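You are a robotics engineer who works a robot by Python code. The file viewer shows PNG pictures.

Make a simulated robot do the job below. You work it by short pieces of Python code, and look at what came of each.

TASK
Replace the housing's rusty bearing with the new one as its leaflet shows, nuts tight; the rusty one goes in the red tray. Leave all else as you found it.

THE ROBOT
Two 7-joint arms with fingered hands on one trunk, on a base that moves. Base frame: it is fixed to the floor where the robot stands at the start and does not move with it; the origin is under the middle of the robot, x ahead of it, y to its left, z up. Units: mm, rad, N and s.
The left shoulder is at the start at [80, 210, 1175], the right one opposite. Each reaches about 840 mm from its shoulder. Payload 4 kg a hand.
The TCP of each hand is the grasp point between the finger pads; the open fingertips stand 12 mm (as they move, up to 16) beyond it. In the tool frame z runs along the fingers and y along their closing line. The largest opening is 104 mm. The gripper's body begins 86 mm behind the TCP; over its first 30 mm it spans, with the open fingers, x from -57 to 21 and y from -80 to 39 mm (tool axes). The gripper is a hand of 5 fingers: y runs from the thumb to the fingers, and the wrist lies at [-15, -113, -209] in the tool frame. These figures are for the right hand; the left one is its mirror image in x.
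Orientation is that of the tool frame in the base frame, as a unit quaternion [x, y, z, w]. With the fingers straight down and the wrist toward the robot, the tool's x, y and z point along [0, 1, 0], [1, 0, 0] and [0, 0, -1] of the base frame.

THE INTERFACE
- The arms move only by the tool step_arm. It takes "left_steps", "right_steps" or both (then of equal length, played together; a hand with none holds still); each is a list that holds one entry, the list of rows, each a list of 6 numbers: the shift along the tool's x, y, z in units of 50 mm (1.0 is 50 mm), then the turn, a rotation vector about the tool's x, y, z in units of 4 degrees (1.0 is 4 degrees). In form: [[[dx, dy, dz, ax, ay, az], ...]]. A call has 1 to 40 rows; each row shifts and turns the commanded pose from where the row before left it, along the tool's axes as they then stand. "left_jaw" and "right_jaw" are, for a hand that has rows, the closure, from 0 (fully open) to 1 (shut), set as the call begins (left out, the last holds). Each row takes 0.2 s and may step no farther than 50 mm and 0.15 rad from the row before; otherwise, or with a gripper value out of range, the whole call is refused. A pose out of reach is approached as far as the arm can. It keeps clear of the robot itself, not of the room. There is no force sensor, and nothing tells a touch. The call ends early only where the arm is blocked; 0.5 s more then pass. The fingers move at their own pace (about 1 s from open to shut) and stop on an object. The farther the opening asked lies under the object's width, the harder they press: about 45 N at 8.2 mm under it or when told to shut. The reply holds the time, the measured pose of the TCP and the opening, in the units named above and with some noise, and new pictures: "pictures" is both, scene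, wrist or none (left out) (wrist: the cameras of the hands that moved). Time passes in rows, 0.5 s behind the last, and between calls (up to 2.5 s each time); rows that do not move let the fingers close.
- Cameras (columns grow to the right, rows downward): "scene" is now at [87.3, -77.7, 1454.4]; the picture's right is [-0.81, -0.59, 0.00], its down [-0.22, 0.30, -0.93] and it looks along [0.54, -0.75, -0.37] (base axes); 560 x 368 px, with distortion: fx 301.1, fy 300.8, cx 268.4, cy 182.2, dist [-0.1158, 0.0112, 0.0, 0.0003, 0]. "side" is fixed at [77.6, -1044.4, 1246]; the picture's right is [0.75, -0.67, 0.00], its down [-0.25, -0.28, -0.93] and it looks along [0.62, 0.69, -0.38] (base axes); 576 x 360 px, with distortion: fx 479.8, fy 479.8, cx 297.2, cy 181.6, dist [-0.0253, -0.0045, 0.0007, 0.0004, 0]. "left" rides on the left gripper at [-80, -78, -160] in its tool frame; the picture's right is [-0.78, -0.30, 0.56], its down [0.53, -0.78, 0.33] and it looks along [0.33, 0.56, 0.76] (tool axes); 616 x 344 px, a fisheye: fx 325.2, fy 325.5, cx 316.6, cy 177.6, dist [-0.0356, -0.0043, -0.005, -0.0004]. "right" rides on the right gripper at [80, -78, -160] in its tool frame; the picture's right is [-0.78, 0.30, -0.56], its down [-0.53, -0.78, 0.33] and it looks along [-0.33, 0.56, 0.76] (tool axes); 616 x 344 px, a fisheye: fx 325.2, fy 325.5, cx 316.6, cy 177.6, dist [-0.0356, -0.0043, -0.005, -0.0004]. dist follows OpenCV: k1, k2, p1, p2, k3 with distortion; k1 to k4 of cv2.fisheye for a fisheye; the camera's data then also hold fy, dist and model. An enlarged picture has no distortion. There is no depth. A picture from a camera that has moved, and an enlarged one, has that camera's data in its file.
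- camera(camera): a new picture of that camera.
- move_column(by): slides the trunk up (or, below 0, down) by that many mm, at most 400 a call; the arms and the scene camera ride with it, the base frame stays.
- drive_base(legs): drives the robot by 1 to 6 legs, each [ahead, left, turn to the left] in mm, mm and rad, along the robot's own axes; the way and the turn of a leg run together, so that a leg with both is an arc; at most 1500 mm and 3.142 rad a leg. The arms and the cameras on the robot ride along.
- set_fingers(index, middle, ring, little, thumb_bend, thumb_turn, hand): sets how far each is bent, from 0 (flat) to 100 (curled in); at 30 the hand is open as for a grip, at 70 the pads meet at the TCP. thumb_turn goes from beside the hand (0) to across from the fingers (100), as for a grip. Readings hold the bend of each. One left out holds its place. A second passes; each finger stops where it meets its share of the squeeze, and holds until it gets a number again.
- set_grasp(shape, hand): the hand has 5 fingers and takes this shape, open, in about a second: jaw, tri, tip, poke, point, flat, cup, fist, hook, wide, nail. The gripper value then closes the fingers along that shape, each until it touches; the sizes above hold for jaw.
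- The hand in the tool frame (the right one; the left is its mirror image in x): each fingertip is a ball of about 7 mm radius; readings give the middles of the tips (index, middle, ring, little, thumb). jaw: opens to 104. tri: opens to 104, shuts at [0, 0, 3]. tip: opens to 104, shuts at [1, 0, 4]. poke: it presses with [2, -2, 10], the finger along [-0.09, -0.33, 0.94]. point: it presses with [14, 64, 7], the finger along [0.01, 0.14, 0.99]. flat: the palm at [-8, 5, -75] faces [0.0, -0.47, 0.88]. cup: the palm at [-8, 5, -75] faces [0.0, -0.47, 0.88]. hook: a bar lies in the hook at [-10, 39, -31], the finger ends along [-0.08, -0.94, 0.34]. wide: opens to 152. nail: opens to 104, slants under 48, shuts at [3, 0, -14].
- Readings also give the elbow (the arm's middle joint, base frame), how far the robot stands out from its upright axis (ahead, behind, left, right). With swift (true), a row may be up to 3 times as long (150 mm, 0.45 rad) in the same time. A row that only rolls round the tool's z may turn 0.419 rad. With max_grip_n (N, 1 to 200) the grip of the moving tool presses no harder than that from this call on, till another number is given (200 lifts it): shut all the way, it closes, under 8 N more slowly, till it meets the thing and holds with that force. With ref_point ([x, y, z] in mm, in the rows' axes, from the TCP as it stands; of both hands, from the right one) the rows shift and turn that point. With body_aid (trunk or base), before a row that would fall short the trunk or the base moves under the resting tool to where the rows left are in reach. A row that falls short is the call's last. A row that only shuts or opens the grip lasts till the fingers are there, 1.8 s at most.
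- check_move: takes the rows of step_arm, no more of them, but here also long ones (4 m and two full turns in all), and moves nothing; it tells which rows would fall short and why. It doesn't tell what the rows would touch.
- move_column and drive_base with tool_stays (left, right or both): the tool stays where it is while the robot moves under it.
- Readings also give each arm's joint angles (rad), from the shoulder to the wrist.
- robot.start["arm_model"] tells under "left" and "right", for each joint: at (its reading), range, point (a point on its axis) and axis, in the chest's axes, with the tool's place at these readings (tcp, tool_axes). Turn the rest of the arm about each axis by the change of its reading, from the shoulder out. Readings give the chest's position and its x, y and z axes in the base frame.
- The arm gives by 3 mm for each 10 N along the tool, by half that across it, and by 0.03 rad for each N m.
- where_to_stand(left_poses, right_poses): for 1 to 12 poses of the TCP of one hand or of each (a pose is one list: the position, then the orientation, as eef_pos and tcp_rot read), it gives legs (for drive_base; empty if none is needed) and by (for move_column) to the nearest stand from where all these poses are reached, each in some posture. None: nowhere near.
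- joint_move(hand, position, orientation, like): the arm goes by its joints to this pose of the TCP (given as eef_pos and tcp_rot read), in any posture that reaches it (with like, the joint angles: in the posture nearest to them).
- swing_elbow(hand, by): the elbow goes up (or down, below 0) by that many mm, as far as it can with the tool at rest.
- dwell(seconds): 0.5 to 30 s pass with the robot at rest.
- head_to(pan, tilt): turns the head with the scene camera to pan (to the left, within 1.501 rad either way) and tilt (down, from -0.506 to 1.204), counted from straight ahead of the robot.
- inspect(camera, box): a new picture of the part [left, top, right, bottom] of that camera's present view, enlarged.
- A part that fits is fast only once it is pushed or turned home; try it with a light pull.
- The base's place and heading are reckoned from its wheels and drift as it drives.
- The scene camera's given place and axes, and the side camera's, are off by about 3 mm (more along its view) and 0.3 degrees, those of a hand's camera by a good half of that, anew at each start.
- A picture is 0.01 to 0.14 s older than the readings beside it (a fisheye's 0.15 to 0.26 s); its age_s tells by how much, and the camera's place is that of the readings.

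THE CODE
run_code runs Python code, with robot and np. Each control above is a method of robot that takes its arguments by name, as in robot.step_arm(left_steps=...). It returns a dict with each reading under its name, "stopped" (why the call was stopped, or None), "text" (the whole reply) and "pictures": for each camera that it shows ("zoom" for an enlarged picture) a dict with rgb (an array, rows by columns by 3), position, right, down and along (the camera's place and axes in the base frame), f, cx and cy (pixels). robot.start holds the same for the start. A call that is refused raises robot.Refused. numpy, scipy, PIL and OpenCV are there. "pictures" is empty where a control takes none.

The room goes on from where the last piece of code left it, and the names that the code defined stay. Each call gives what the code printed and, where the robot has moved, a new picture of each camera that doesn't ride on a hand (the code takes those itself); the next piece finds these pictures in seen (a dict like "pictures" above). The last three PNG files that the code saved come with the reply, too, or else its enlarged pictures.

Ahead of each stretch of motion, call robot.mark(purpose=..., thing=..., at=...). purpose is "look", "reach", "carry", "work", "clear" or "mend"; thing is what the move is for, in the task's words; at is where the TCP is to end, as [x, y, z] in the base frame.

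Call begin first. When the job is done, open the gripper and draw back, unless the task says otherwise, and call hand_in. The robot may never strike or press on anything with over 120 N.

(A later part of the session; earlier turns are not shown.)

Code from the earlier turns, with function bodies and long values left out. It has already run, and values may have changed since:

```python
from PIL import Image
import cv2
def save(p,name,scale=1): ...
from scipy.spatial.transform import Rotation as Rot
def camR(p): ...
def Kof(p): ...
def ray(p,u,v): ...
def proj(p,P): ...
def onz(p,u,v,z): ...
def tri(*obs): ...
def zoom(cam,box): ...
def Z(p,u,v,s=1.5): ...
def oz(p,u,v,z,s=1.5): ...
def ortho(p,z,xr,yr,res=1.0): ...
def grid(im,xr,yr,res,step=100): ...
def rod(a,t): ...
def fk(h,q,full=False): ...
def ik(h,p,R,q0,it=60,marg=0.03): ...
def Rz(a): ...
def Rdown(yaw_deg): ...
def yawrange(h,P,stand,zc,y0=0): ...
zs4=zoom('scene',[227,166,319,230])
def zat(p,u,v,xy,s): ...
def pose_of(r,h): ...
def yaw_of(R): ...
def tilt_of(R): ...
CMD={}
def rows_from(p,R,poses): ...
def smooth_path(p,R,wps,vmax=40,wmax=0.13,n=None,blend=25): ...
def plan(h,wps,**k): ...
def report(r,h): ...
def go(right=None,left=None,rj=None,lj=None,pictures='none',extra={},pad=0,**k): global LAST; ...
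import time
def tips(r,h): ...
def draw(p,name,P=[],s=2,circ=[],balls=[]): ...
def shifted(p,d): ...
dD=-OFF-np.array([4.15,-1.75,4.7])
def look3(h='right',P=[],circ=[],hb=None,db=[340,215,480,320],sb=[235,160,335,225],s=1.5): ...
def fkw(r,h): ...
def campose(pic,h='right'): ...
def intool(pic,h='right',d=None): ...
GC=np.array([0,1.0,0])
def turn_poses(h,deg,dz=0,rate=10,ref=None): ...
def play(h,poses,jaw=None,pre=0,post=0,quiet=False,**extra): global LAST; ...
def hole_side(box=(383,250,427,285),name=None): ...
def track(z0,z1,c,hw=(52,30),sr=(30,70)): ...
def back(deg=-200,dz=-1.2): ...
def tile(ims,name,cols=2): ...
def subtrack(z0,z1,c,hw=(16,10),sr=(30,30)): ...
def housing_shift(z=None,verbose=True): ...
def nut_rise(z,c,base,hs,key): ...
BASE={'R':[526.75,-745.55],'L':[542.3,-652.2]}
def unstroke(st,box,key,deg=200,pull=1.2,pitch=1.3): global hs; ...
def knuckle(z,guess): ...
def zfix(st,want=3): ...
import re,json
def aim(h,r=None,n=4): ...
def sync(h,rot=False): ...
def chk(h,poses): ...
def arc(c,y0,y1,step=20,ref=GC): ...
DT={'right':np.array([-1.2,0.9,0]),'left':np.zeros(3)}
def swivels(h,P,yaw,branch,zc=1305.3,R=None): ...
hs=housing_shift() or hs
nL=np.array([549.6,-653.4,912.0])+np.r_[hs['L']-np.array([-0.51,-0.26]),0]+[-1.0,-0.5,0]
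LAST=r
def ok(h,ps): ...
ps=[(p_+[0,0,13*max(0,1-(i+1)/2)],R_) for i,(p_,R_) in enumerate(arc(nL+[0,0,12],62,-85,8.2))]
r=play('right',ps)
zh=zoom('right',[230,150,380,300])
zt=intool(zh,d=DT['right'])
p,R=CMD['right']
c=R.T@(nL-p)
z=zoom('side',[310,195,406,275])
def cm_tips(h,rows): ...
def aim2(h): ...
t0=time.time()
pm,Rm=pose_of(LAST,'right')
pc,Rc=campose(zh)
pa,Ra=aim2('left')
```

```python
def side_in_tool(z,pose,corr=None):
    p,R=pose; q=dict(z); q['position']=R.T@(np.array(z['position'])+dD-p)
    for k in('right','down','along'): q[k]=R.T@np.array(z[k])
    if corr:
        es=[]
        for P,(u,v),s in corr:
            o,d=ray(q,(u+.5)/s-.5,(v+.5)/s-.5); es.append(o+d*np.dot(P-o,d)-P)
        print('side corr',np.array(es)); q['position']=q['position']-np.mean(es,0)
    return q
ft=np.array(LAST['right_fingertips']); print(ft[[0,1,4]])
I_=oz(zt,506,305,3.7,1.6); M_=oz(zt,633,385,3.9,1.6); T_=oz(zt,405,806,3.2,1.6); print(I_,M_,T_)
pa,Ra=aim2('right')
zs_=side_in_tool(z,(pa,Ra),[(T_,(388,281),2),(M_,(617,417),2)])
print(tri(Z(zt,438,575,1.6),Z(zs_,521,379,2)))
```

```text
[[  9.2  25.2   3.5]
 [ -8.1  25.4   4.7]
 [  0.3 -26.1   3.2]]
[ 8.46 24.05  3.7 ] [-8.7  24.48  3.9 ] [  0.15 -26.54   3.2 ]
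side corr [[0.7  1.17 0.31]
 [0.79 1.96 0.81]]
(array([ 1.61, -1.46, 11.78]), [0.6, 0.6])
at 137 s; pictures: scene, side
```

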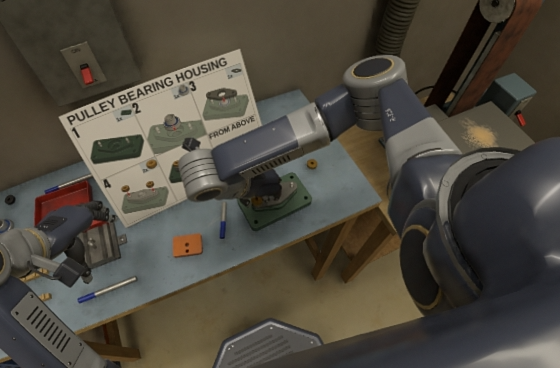

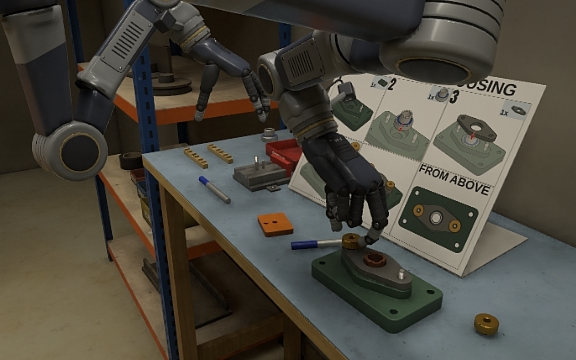

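```python
def sync(h):
    p,R=aim2(h); d=p-CMD[h][0]; e=np.degrees(Rot.from_matrix(R@CMD[h][1].T).as_rotvec()); CMD[h]=(p,R); return d,e
CMD['right']=(pa,Ra)
g=pa+Ra@np.array([1.7,-2.0,13.0])
r=go(right=[(pa+Ra@np.array([1.7,-2.0,5.0]),Rdown(-85)),(g,Rdown(-85))],n=3,blend=3)
zh=zoom('right',[240,150,380,290]); save(zh,'a.png',1.5)
robot.mark(purpose='work',thing='the left nut',at=g.round().tolist())
r=play('right',[],jaw=0.82,pre=2); print(r['right_fingertips'])
zh=zoom('right',[240,150,380,290]); save(zh,'b.png',1.5)
BOXL=(330,224,374,259)
zL0=zoom('side',BOXL); save(zL0,'c.png',1.5); print(sync('right'))
```

```text
right pos [ 536.5 -649.3  911.9] yaw -85.0 tilt [-0.22 -0.12] | err [-2.07  0.82  0.88] [-0.12  0.22  0.04] w 35.3 elb [441.6, -815.8, 1214.3] t 138.3 
right pos [ 537.7 -650.5  911. ] yaw -84.8 tilt [-0.22 -0.24] | err [-0.87 -0.38 -0.02] [-0.24  0.22  0.16] w 21.9 elb [441.6, -815.8, 1214.3] t 139.8 
[[8.5, 17.7, 3.9], [-9.4, 16.9, 3.1], [-24.8, -6.3, -62.2], [-36.2, -7.1, -68.2], [0.9, -17.0, 1.8]]
(array([-0.07,  0.07, -0.02]), array([ 0.  ,  0.  , -0.01]))
at 140 s; pictures: scene, side, a.png, b.png, c.png
```

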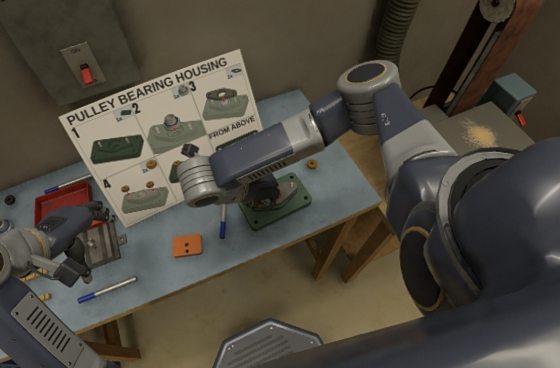

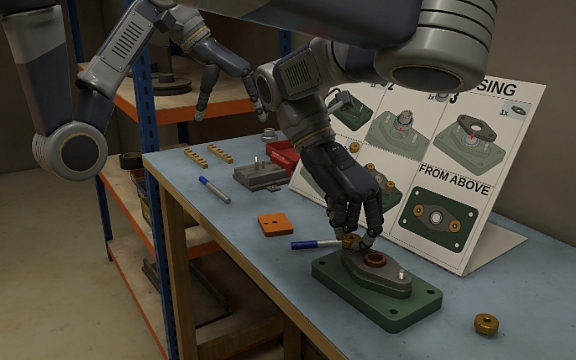

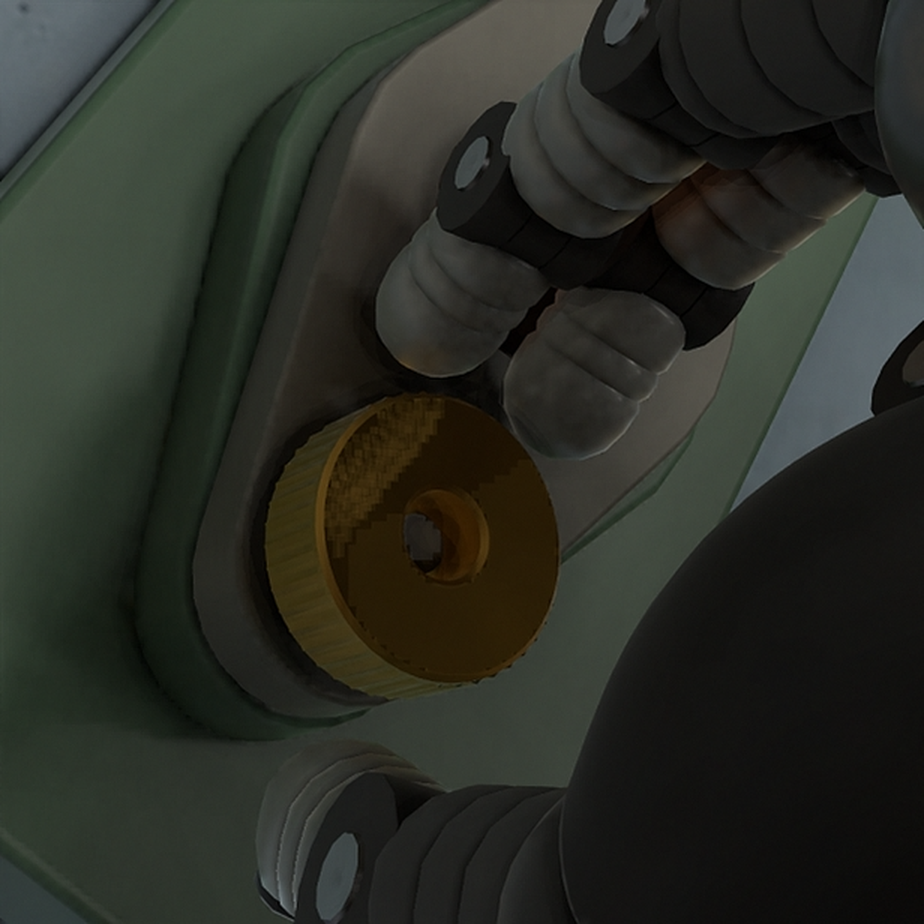

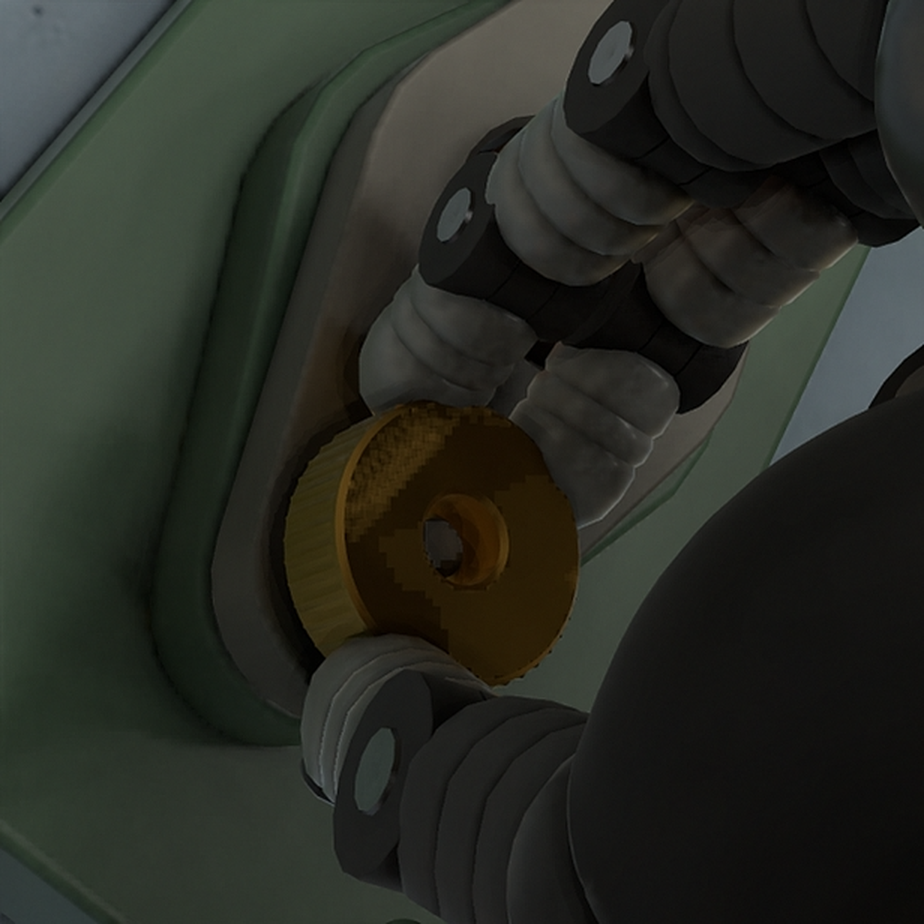

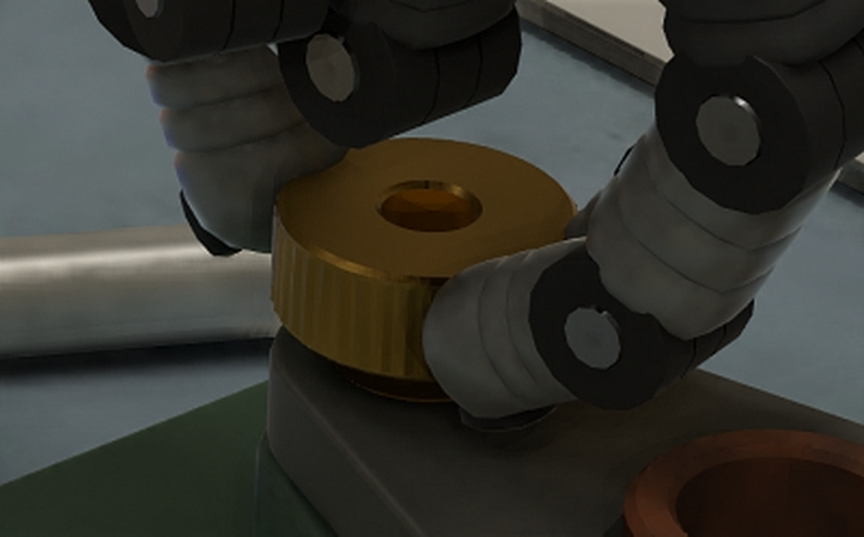

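```python
hs0=housing_shift() or hs
r=play('right',turn_poses('right',16,rate=4.1),jaw=0.85); print(r['right_fingertips'])
hs=housing_shift() or hs
zh=zoom('right',[240,150,380,290]); save(zh,'b.png',1.5)
zL1=zoom('side',BOXL); save(zL1,'c.png',1.5)
```

```text
housing turn 3.85 shift at R [-5.15 -0.37] L [-11.44   0.47] n 3
right pos [ 537.7 -651.6  910.8] yaw -69.1 tilt [-0.23 -0.04] | err [-0.53 -1.49 -0.2 ] [-0.04  0.23 -0.12] w 19.3 elb [436.9, -824.3, 1230.0] t 141.3 
[[9.1, 16.8, 4.0], [-9.3, 17.0, 3.8], [-24.7, -4.3, -64.5], [-36.2, -4.6, -71.2], [0.4, -18.0, 2.9]]
housing turn 3.86 shift at R [-5.14 -0.38] L [-11.44   0.47] n 3
at 141 s; pictures: scene, side, b.png, c.png
```

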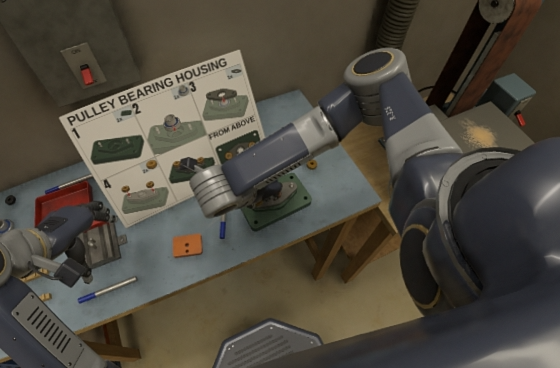

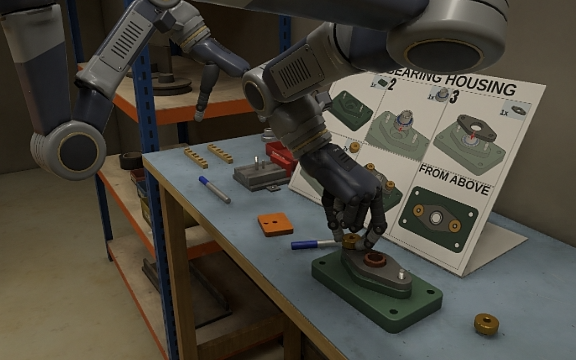

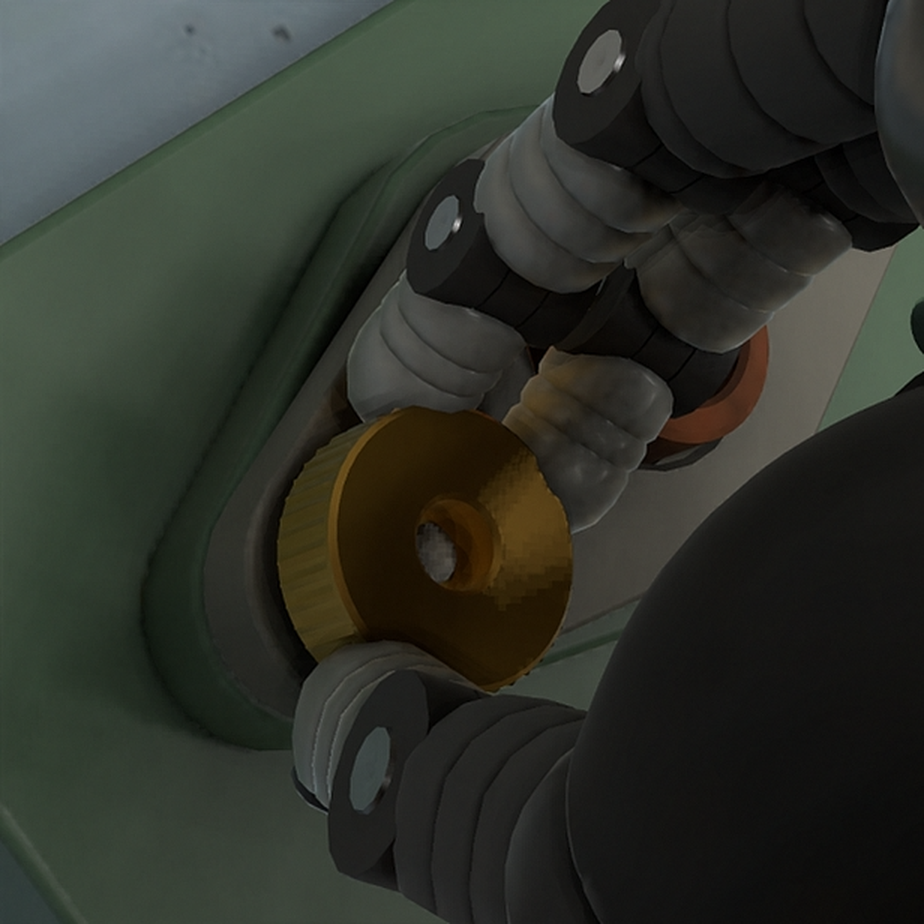

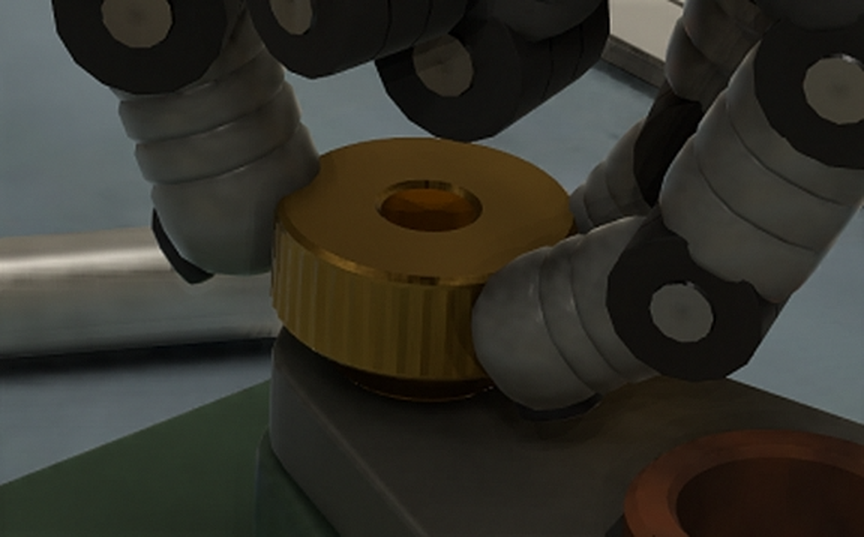

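```python
def play(h,poses,jaw=None,pre=0,post=0,quiet=False,check=True,**extra):
    global LAST
    rows=[[0.]*6]*pre+rows_from(*CMD[h],poses)+[[0.]*6]*post
    a={h+'_steps':[rows]}
    if check and poses:
        t=robot.check_move(**a)['text']
        if not t.startswith('every row'): raise RuntimeError('not moved: '+t)
    if jaw is not None: a[h+'_jaw']=jaw
    r=robot.step_arm(**a,**extra)
    if poses: CMD[h]=poses[-1]
    LAST=r
    short='out of reach' in r['text']
    if not quiet or r['stopped'] or short: report(r,h)
    if r['stopped'] or short: print(r['text']); sync(h); raise RuntimeError('stopped')
    return r
def turn_abs(c,y0,y1,z0,z1,rate,ref=None):
    ref=GC if ref is None else ref
    n=max(1,int(np.ceil(abs(y1-y0)/rate)))
    if n>=4: n+=1; w=np.ones(n); w[0]=w[-1]=.5
    else: w=np.ones(n)
    return [(np.r_[c[:2],z0+(z1-z0)*t]-Rdown(y0+(y1-y0)*t)@ref,Rdown(y0+(y1-y0)*t)) for t in np.cumsum(w)/w.sum()]
cL=(CMD['right'][0]+CMD['right'][1]@GC)[:2]; zc=CMD['right'][0][2]; print(cL,zc)
st_=turn_abs(cL,-69,115,zc,zc+0.7,12); print(ok('right',st_+turn_abs(cL,115,-85,zc+.7,zc,16)))
r=play('right',st_,jaw=0.82); print(r['right_fingertips'],r['right_joint angles'],sync('right'))
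hs=housing_shift() or hs
zL2=zoom('side',BOXL); save(zL2,'c.png',1.5)
print(subtrack(zL0,zL2,(286,137),(45,24)),nut_rise(zL0,(286.3,136.7),BASE['L'],hs0,'L'))
zh=zoom('right',[240,150,380,290]); save(zh,'b.png',1.5)
```

```text
[ 538.59 -651.05] 911.0
OK
right pos [ 539.3 -652.3  910.7] yaw 115.0 tilt [-0.11 -0.02] | err [ 0.29 -0.35 -1.  ] [-0.02  0.11 -0.04] w 19.9 elb [401.1, -882.2, 1305.5] t 146.0 
[[9.1, 16.8, 4.0], [-9.3, 17.0, 3.8], [-25.2, -5.0, -66.6], [-37.9, -6.1, -70.6], [-0.1, -18.6, 2.8]] [0.623, 1.541, -2.248, 1.323, -0.627, 1.011, 1.189] (array([-0.06, -0.15, -0.7 ]), array([ 0.01, -0.  ,  0.02]))
housing turn 3.83 shift at R [-5.15 -0.38] L [-11.41   0.46] n 3
(array([ 0.06, -4.13]), 0.8584210872650146) (np.float64(-0.13476327999273963), array(-0.45))
at 146 s; pictures: scene, side, c.png, b.png
```

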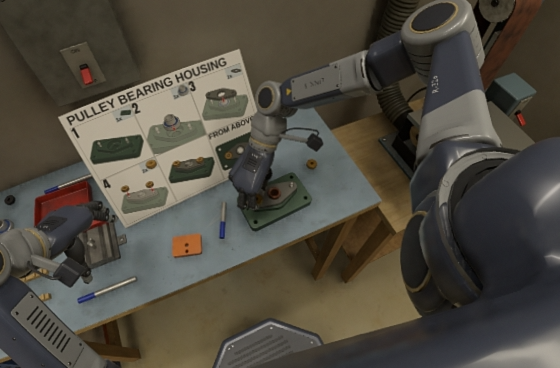

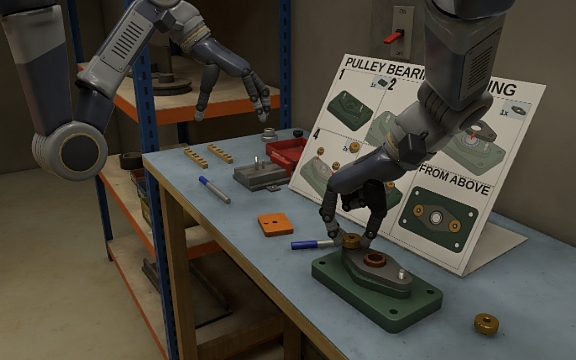

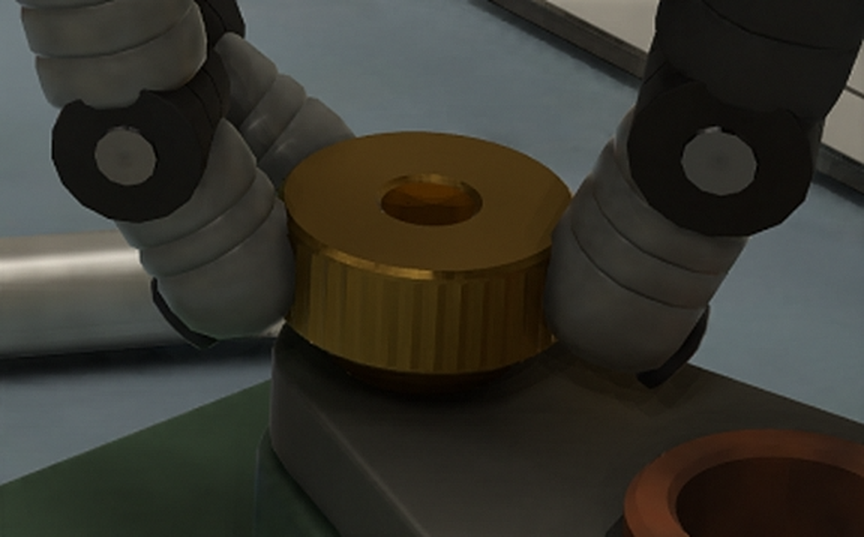

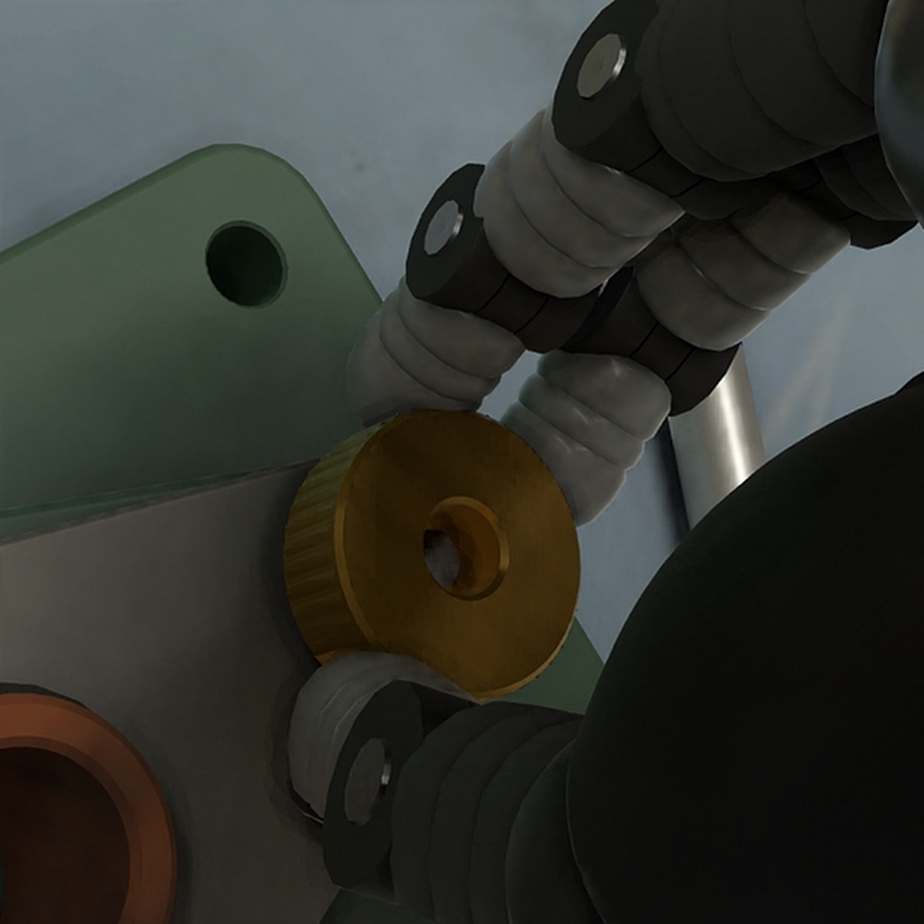

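```python
def rows_from(p,R,poses):
    rows=[]; p=np.array(p,float)
    for p2,R2 in poses:
        d=np.round((p2-p)*10)/10
        rows.append(list(R.T@d/50)+list(np.degrees(Rot.from_matrix(R.T@R2).as_rotvec())/4)); p,R=p+d,R2
    return [[float(x) for x in r_] for r_ in rows]
stL=dict(z=zL2,c=np.array([286.4,132.6]),turn=200); stL['rise']=nut_rise(zL2,stL['c'],BASE['L'],hs,'L')[0]; print(stL['rise'])
Z0=910.7
def cycle_off(st,box,key,c,y0,y1,pull=1.0):
    global hs
    zg=Z0+st['rise']+0.13
    play('right',turn_abs(c,y1,y0,CMD['right'][0][2],zg,16),jaw=0.67,pre=1,quiet=True)
    st['open']=zoom('right',[240,150,380,290])
    fw=turn_abs(c,y0,y1,zg,zg+0.7+pull,12)
    t=ok('right',fw+turn_abs(c,y1,y0,zg+0.7+pull,zg+.7,16))
    if t!='OK': print('lookahead',t); return 0,0
    r=play('right',fw,jaw=0.82,pre=2,quiet=True)
    z=zoom('side',box); d,sc=subtrack(st['z'],z,st['c'],(45,24),(40,70)); st['z']=z; st['c']=st['c']+d; st['turn']+=y1-y0
    hs=housing_shift(verbose=False) or hs
    ri,lat=nut_rise(z,st['c'],BASE[key],hs,key); dr=ri-st['rise']; st['rise']=ri
    print('turn',st['turn'],'rise %.2f total %.2f lat %.2f'%(dr,ri,lat),'score %.2f'%sc,'w',r['right_grip_width'],'err',r['right_eef_pos']-CMD['right'][0],'housing %.2f'%hs['th'],hs[key],'sync',sync('right')[0],'elb',r['right_elbow'][2])
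    return dr,sc
ims=[];ops=[]
for i in range(4):
    dr,sc=cycle_off(stL,BOXL,'L',cL,-85,115); ims.append(stL['z']['rgb']); ops.append(stL['open']['rgb'])
    if not(0.45<dr<0.95 and sc>.7): break
tile(ims,'a.png'); tile(ops,'b.png')
```

```text
0.4908587593209859
turn 400 rise 0.66 total 1.15 lat -0.41 score 0.97 w 20.9 err [-2.21 -3.15 -0.92] housing 3.83 [-11.4    0.46] sync [ 0.04  0.05 -0.02] elb 1311.6
turn 600 rise 0.68 total 1.83 lat -0.40 score 0.98 w 19.5 err [ 0.19 -1.55  0.42] housing 3.83 [-11.4    0.46] sync [0.29 0.4  0.32] elb 1314.8
turn 800 rise 0.70 total 2.53 lat -0.41 score 0.97 w 21.6 err [-0.41 -1.25 -0.66] housing 3.83 [-11.41   0.46] sync [-0.01  0.   -0.36] elb 1314.8
turn 1000 rise 0.64 total 3.17 lat -0.40 score 0.98 w 20.4 err [-1.11 -1.15  0.14] housing 3.83 [-11.4    0.46] sync [ 0.09  0.45 -0.06] elb 1313.6
at 184 s; pictures: scene, side, a.png, b.png
```

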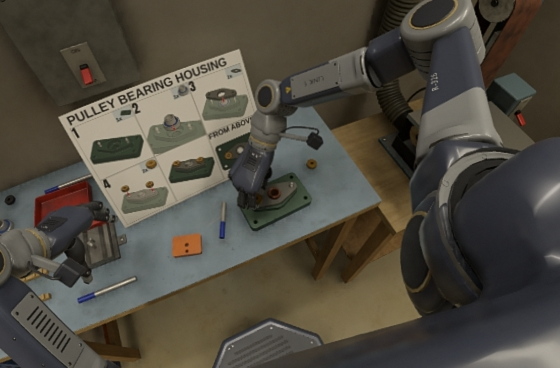

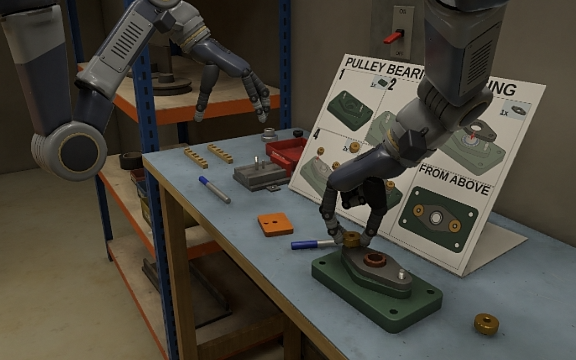

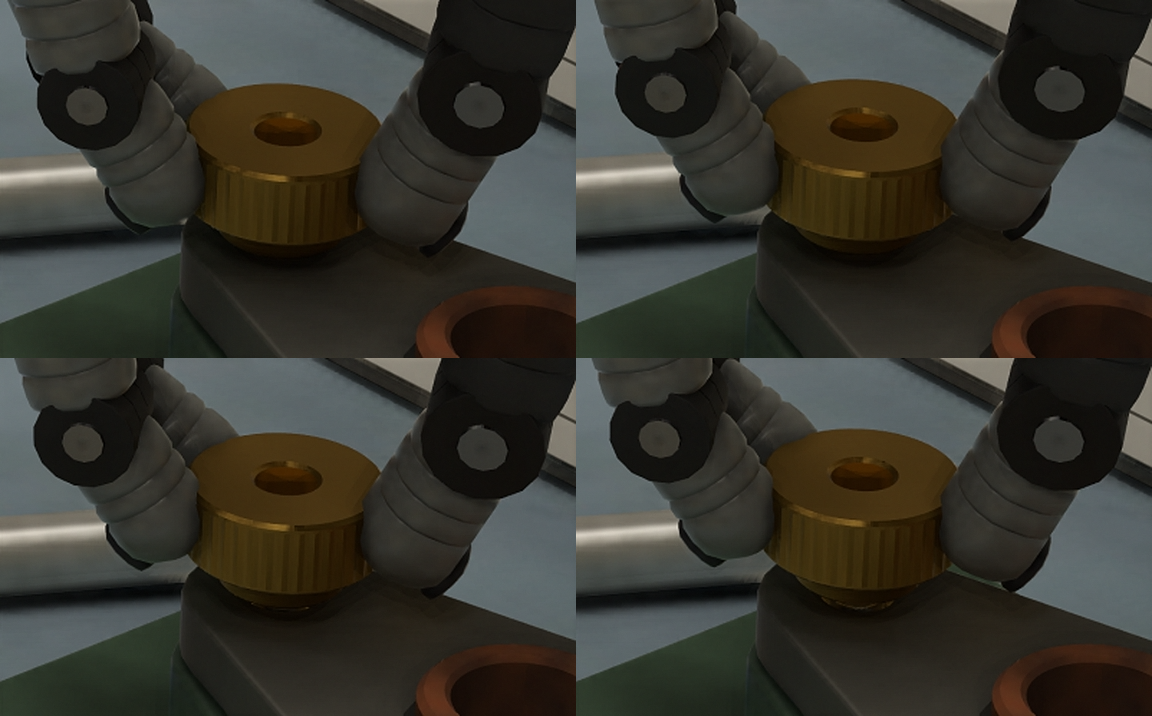

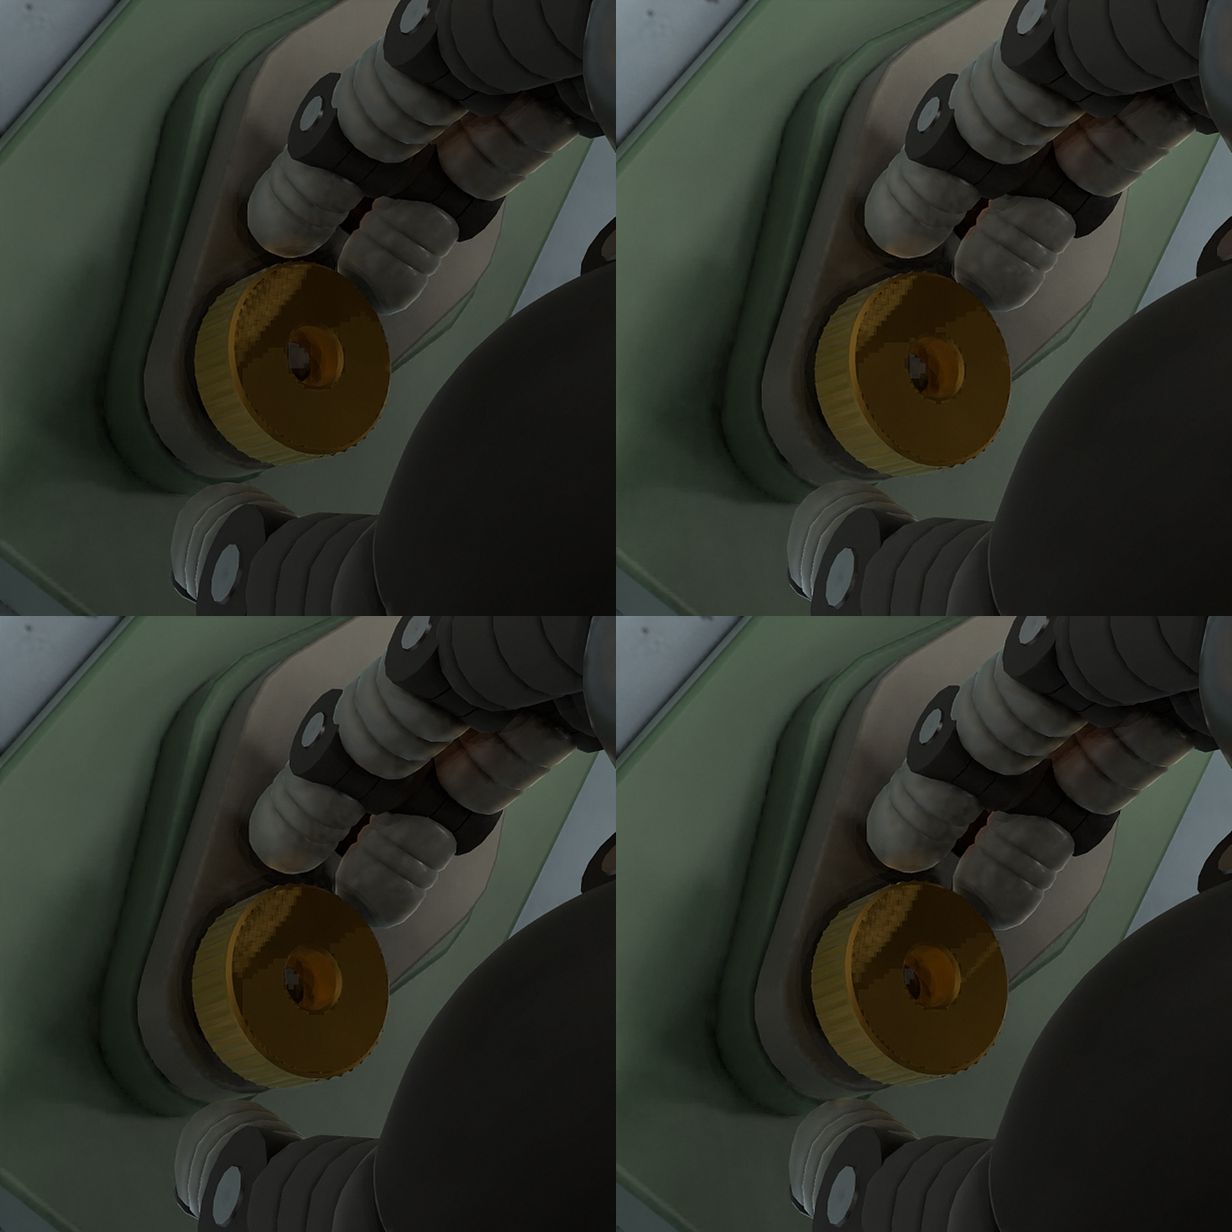

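```python
cL=cL+[-0.4,-0.6]
ims=[];ops=[]
for y0 in (-85,-85,-85,-45):
    dr,sc=cycle_off(stL,BOXL,'L',cL,y0,115); ims.append(stL['z']['rgb']); ops.append(stL['open']['rgb'])
    if not(0.4<dr<0.95 and sc>.7): break
else:
    dr,sc=cycle_off(stL,BOXL,'L',cL,-90,115,pull=1.8); ims.append(stL['z']['rgb']); ops.append(stL['open']['rgb'])
tile(ims,'a.png'); save(zoom('right',[240,150,380,290]),'b.png',1.2)
```

```text
turn 1200 rise 0.69 total 3.86 lat -0.41 score 0.97 w 20.1 err [ 0.79 -0.85 -1.  ] housing 3.83 [-11.41   0.46] sync [0.14 0.2  0.3 ] elb 1315.8
turn 1400 rise 0.65 total 4.51 lat -0.42 score 0.98 w 20.5 err [ 1.19 -0.45 -0.59] housing 3.83 [-11.4    0.46] sync [ 0.14  0.2  -0.39] elb 1314.8
turn 1600 rise 0.68 total 5.19 lat -0.40 score 0.98 w 20.7 err [ 0.39 -1.35 -0.44] housing 3.83 [-11.4    0.46] sync [ 0.04  0.35 -0.04] elb 1316.0
turn 1760 rise 0.53 total 5.72 lat -0.40 score 0.97 w 20.9 err [ 0.29 -0.55 -0.62] housing 3.83 [-11.41   0.46] sync [-0.36  0.25  0.28] elb 1321.3
turn 1965 rise 2.18 total 7.90 lat 0.06 score 0.93 w 21.0 err [-0.31 -1.75 -0.85] housing 3.83 [-11.4    0.46] sync [ 0.29  0.35 -0.05] elb 1319.8
at 230 s; pictures: scene, side, a.png, b.png
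```

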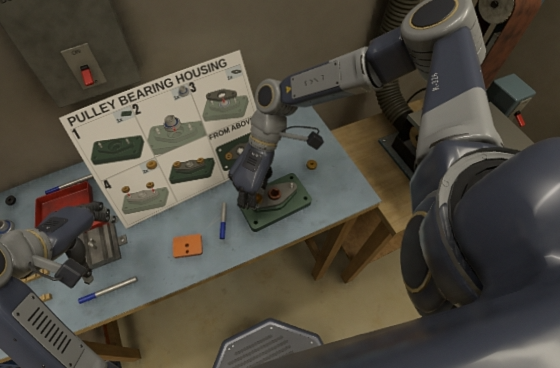

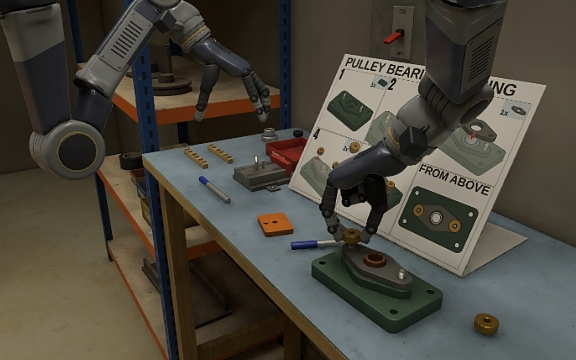

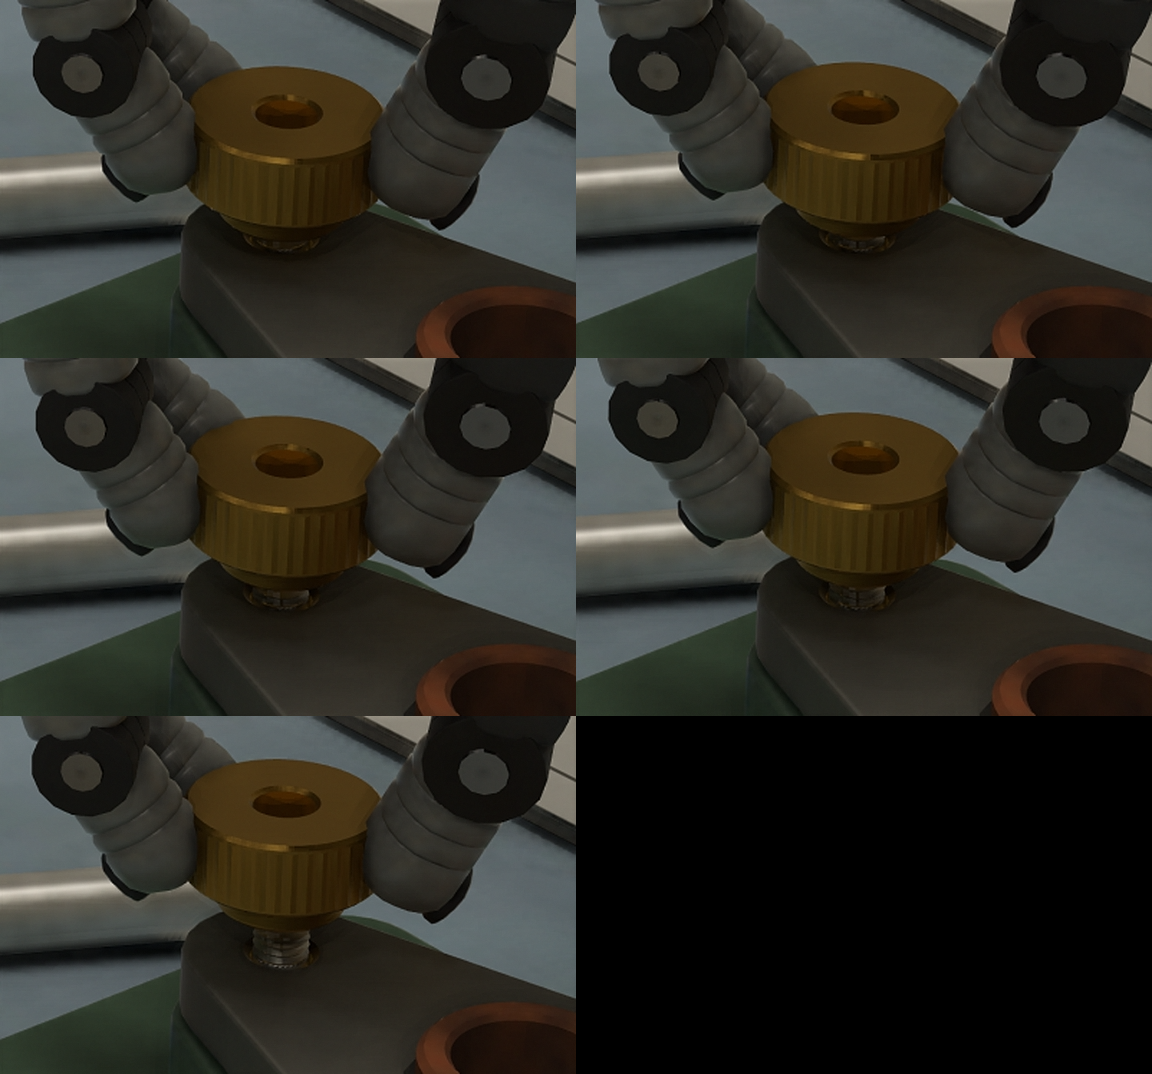

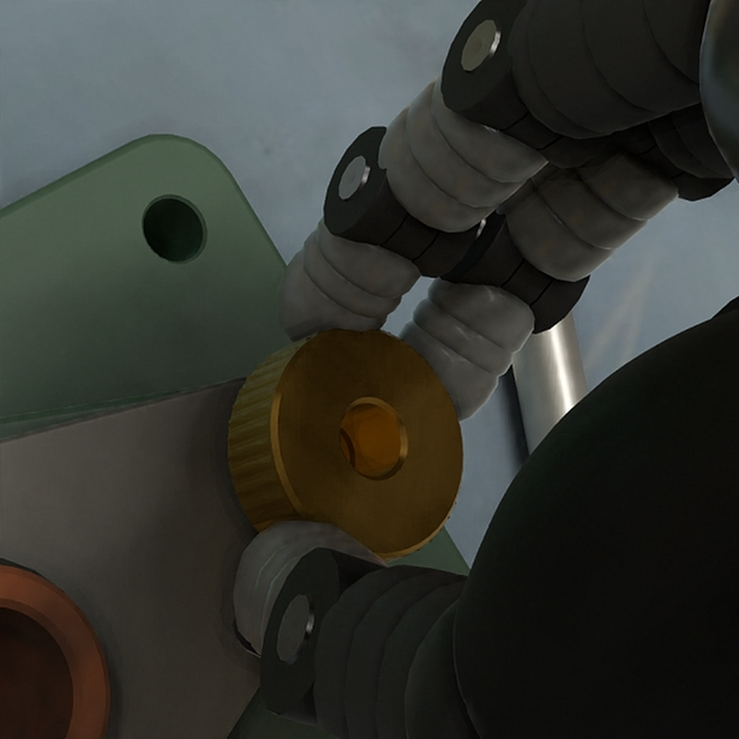

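```python
def rect(p,z,c,ang,w=(75,50),res=0.15):
    us=np.arange(-w[0],w[0],res); vs=np.arange(w[1],-w[1],-res); U,V=np.meshgrid(us,vs)
    ex=np.array([np.cos(ang),np.sin(ang),0]); ey=np.array([np.sin(ang),-np.cos(ang),0])
    P=np.r_[c[:2],z]+U.reshape(-1,1)*ey+V.reshape(-1,1)*ex
    uv=proj(p,P).reshape(U.shape+(2,)).astype(np.float32); im=cv2.remap(p['rgb'],uv[...,0],uv[...,1],cv2.INTER_CUBIC)
    im=np.clip(im*1.6,0,255).astype(np.uint8)
    for k in range(-int(w[0]//10)*10,int(w[0]),10): x=int(round((k+w[0])/res)); cv2.line(im,(x,0),(x,im.shape[0]),(255,255,0) if k else (255,0,0),1)
    for k in range(-int(w[1]//10)*10,int(w[1]),10): y=int(round((w[1]-k)/res)); cv2.line(im,(0,y),(im.shape[1],y),(255,255,0) if k else (255,0,0),1)
    return im
Image.fromarray(rect(zs4,904.5,[542.5,-705],np.radians(-9.4))).save('a.png')
Image.fromarray(rect(zs4,895.5,[542.5,-705],np.radians(-9.4))).save('b.png')
p,R=CMD['right']; spot2=np.array([500,-838.]); cC=np.array([533.5,-699.0])
for mid in ([530,-690,936],[530,-720,936],[525,-750,936]):
  for ym in (30,0):
    ps=smooth_path(p,R,[(p+[0,0,16],R),(np.array(mid,float),Rdown(ym)),(np.r_[spot2+[3,10],925],Rdown(-5)),(np.r_[spot2,864],Rdown(-5))],vmax=25,wmax=0.145,blend=15)
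    ps2=smooth_path(*ps[-1],[(np.r_[spot2,935],Rdown(-5)),(np.r_[cC,930],Rdown(-6)),(np.r_[cC,897],Rdown(-6))],vmax=45)
    print(mid,ym,len(ps),ok('right',ps+ps2+[(ps2[-1][0],Rdown(-50))]))
```

```text
[530, -690, 936] 30 21 would fall short: row 25, 26, 27, 28, 29
[530, -690, 936] 0 24 , 23, 24, 25, 26, 27, 28, 29, 30, 31, 32
[530, -720, 936] 30 20 would fall short: row 24, 25, 26, 27, 28
[530, -720, 936] 0 23 , 22, 23, 24, 25, 26, 27, 28, 29, 30, 31
[525, -750, 936] 30 19 would fall short: row 23, 24, 25, 26, 27
[525, -750, 936] 0 22 would fall short: row 26, 27, 28, 29, 30
at 230 s; pictures: scene, side, a.png, b.png
```

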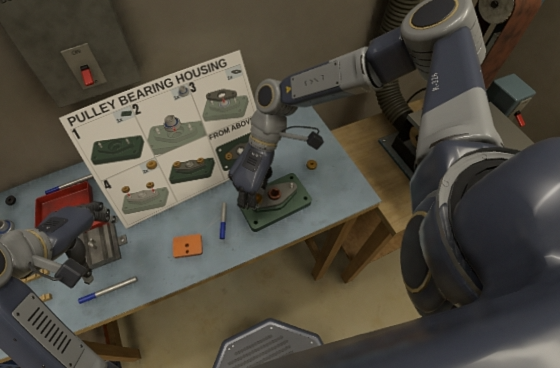

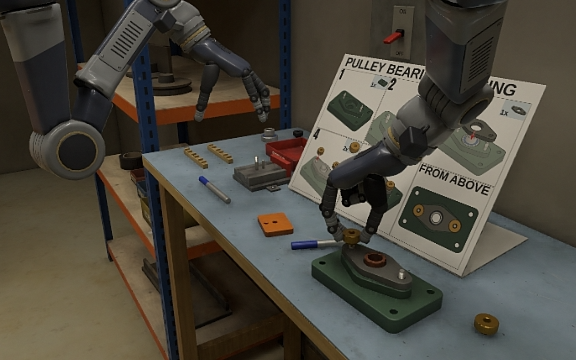

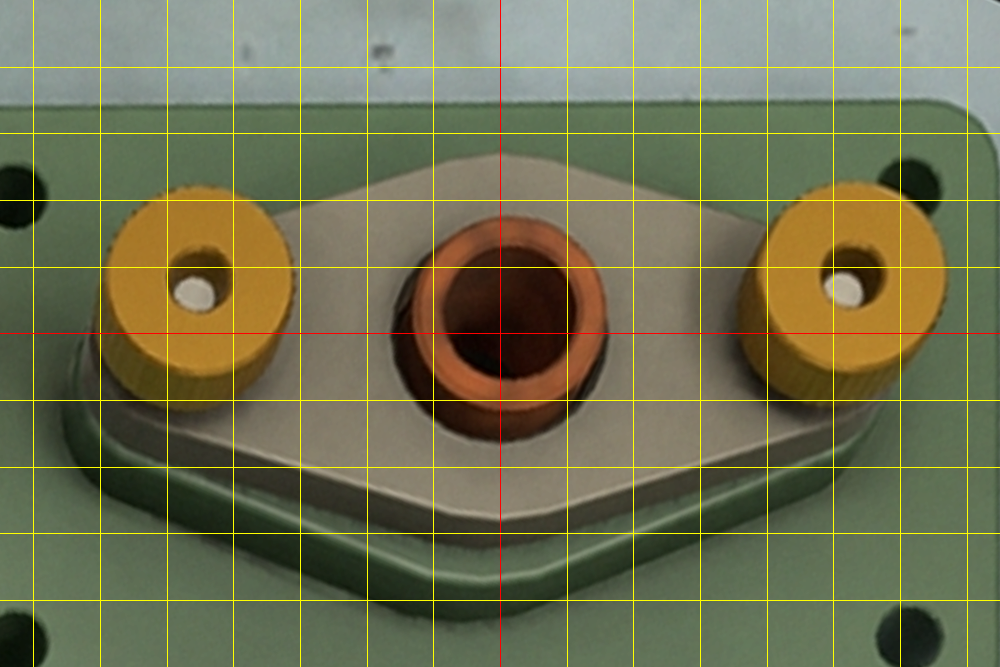

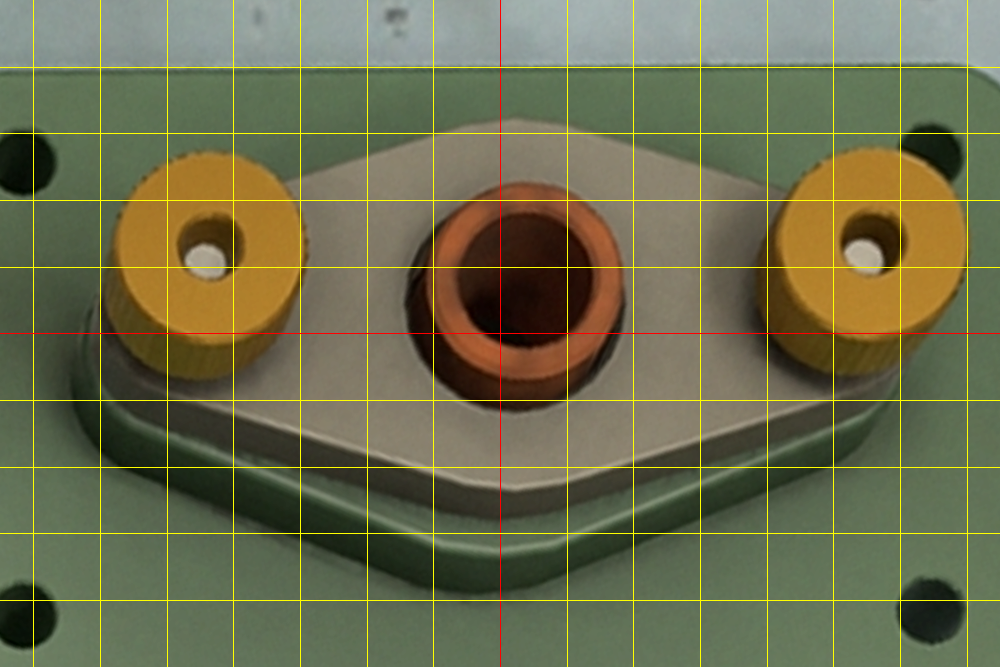

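```python
print(p)
def tail(ps):
    ps2=smooth_path(*ps[-1],[(np.r_[spot2,935],Rdown(-5)),(np.r_[cC,930],Rdown(-6)),(np.r_[cC,897],Rdown(-6))],vmax=45)
    return ps2+[(ps2[-1][0],Rdown(-50))]
res={}
for lift in (7,10):
  for mid,ym in (([0,0],30),([-4,-25],30),([-6,-50],25),([-8,-90],15),([-20,-120],5)):
    a=[(p+[0,0,lift*.5],R),(p+[0,0,lift],R)]
    ps=a+smooth_path(*a[-1],[(p+np.r_[mid,lift],Rdown(ym)),(np.r_[spot2+[3,10],925],Rdown(-5)),(np.r_[spot2,864],Rdown(-5))],vmax=25,wmax=0.145,blend=15)
    print(lift,mid,ym,len(ps),ok('right',ps+tail(ps)))
```

```text
[ 538.9 -652.2  919. ]
7 [0, 0] 30 24 OK
7 [-4, -25] 30 23 OK
7 [-6, -50] 25 22 OK
7 [-8, -90] 15 22 would fall short: row 26, 27, 28, 29, 30
7 [-20, -120] 5 22 would fall short: row 26, 27, 28, 29, 30
10 [0, 0] 30 24 OK
10 [-4, -25] 30 23 OK
10 [-6, -50] 25 22 would fall short: row 26, 27, 28, 29, 30
10 [-8, -90] 15 22 would fall short: row 26, 27, 28, 29, 30
10 [-20, -120] 5 22 would fall short: row 26, 27, 28, 29, 30
at 230 s; pictures: scene, side
```

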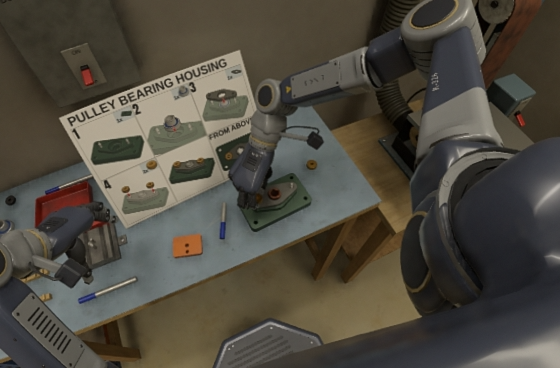

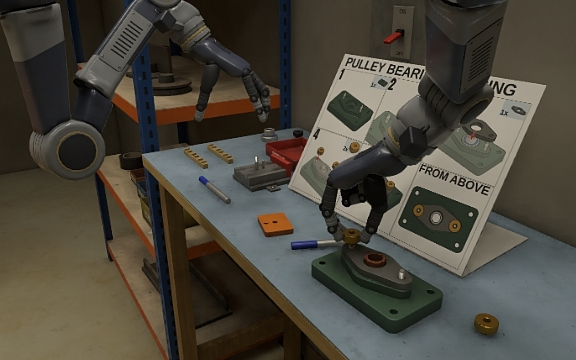

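```python
robot.mark(purpose='carry',thing='the left nut',at=[500,-838,864])
a=[(p+[0,0,4],R),(p+[0,0,10],R)]
ps=a+smooth_path(*a[-1],[(p+np.r_[-4,-25,10],Rdown(30)),(np.r_[spot2+[1,3],932],Rdown(-5)),(np.r_[spot2,870],Rdown(-5))],vmax=25,wmax=0.145,blend=15)+[(np.r_[spot2,866],Rdown(-5)),(np.r_[spot2,863.8],Rdown(-5))]
t=ok('right',ps+tail(ps)); print(t)
if t=='OK':
    r=play('right',ps); print(r['right_joint angles'],sync('right'))
    save(zoom('side',[410,300,506,360]),'a.png',1.5); save(zoom('right',[240,150,380,290]),'b.png',1.2)
    hs=housing_shift() or hs
```

```text
OK
right pos [ 498.9 -837.8  865.3] yaw -4.9 tilt [-0.25 -0.23] | err [-1.1  0.2  1.5] [-0.23  0.25  0.06] w 19.6 elb [186.5, -623.0, 1006.4] t 237.0 
[1.571, -0.084, -0.89, 1.78, -2.768, 1.25, 2.361] (array([ 0. , -0.1,  0.2]), array([ 0.02, -0.  ,  0.03]))
housing turn 3.84 shift at R [-5.17 -0.42] L [-11.45   0.42] n 2
at 237 s; pictures: scene, side, a.png, b.png
```

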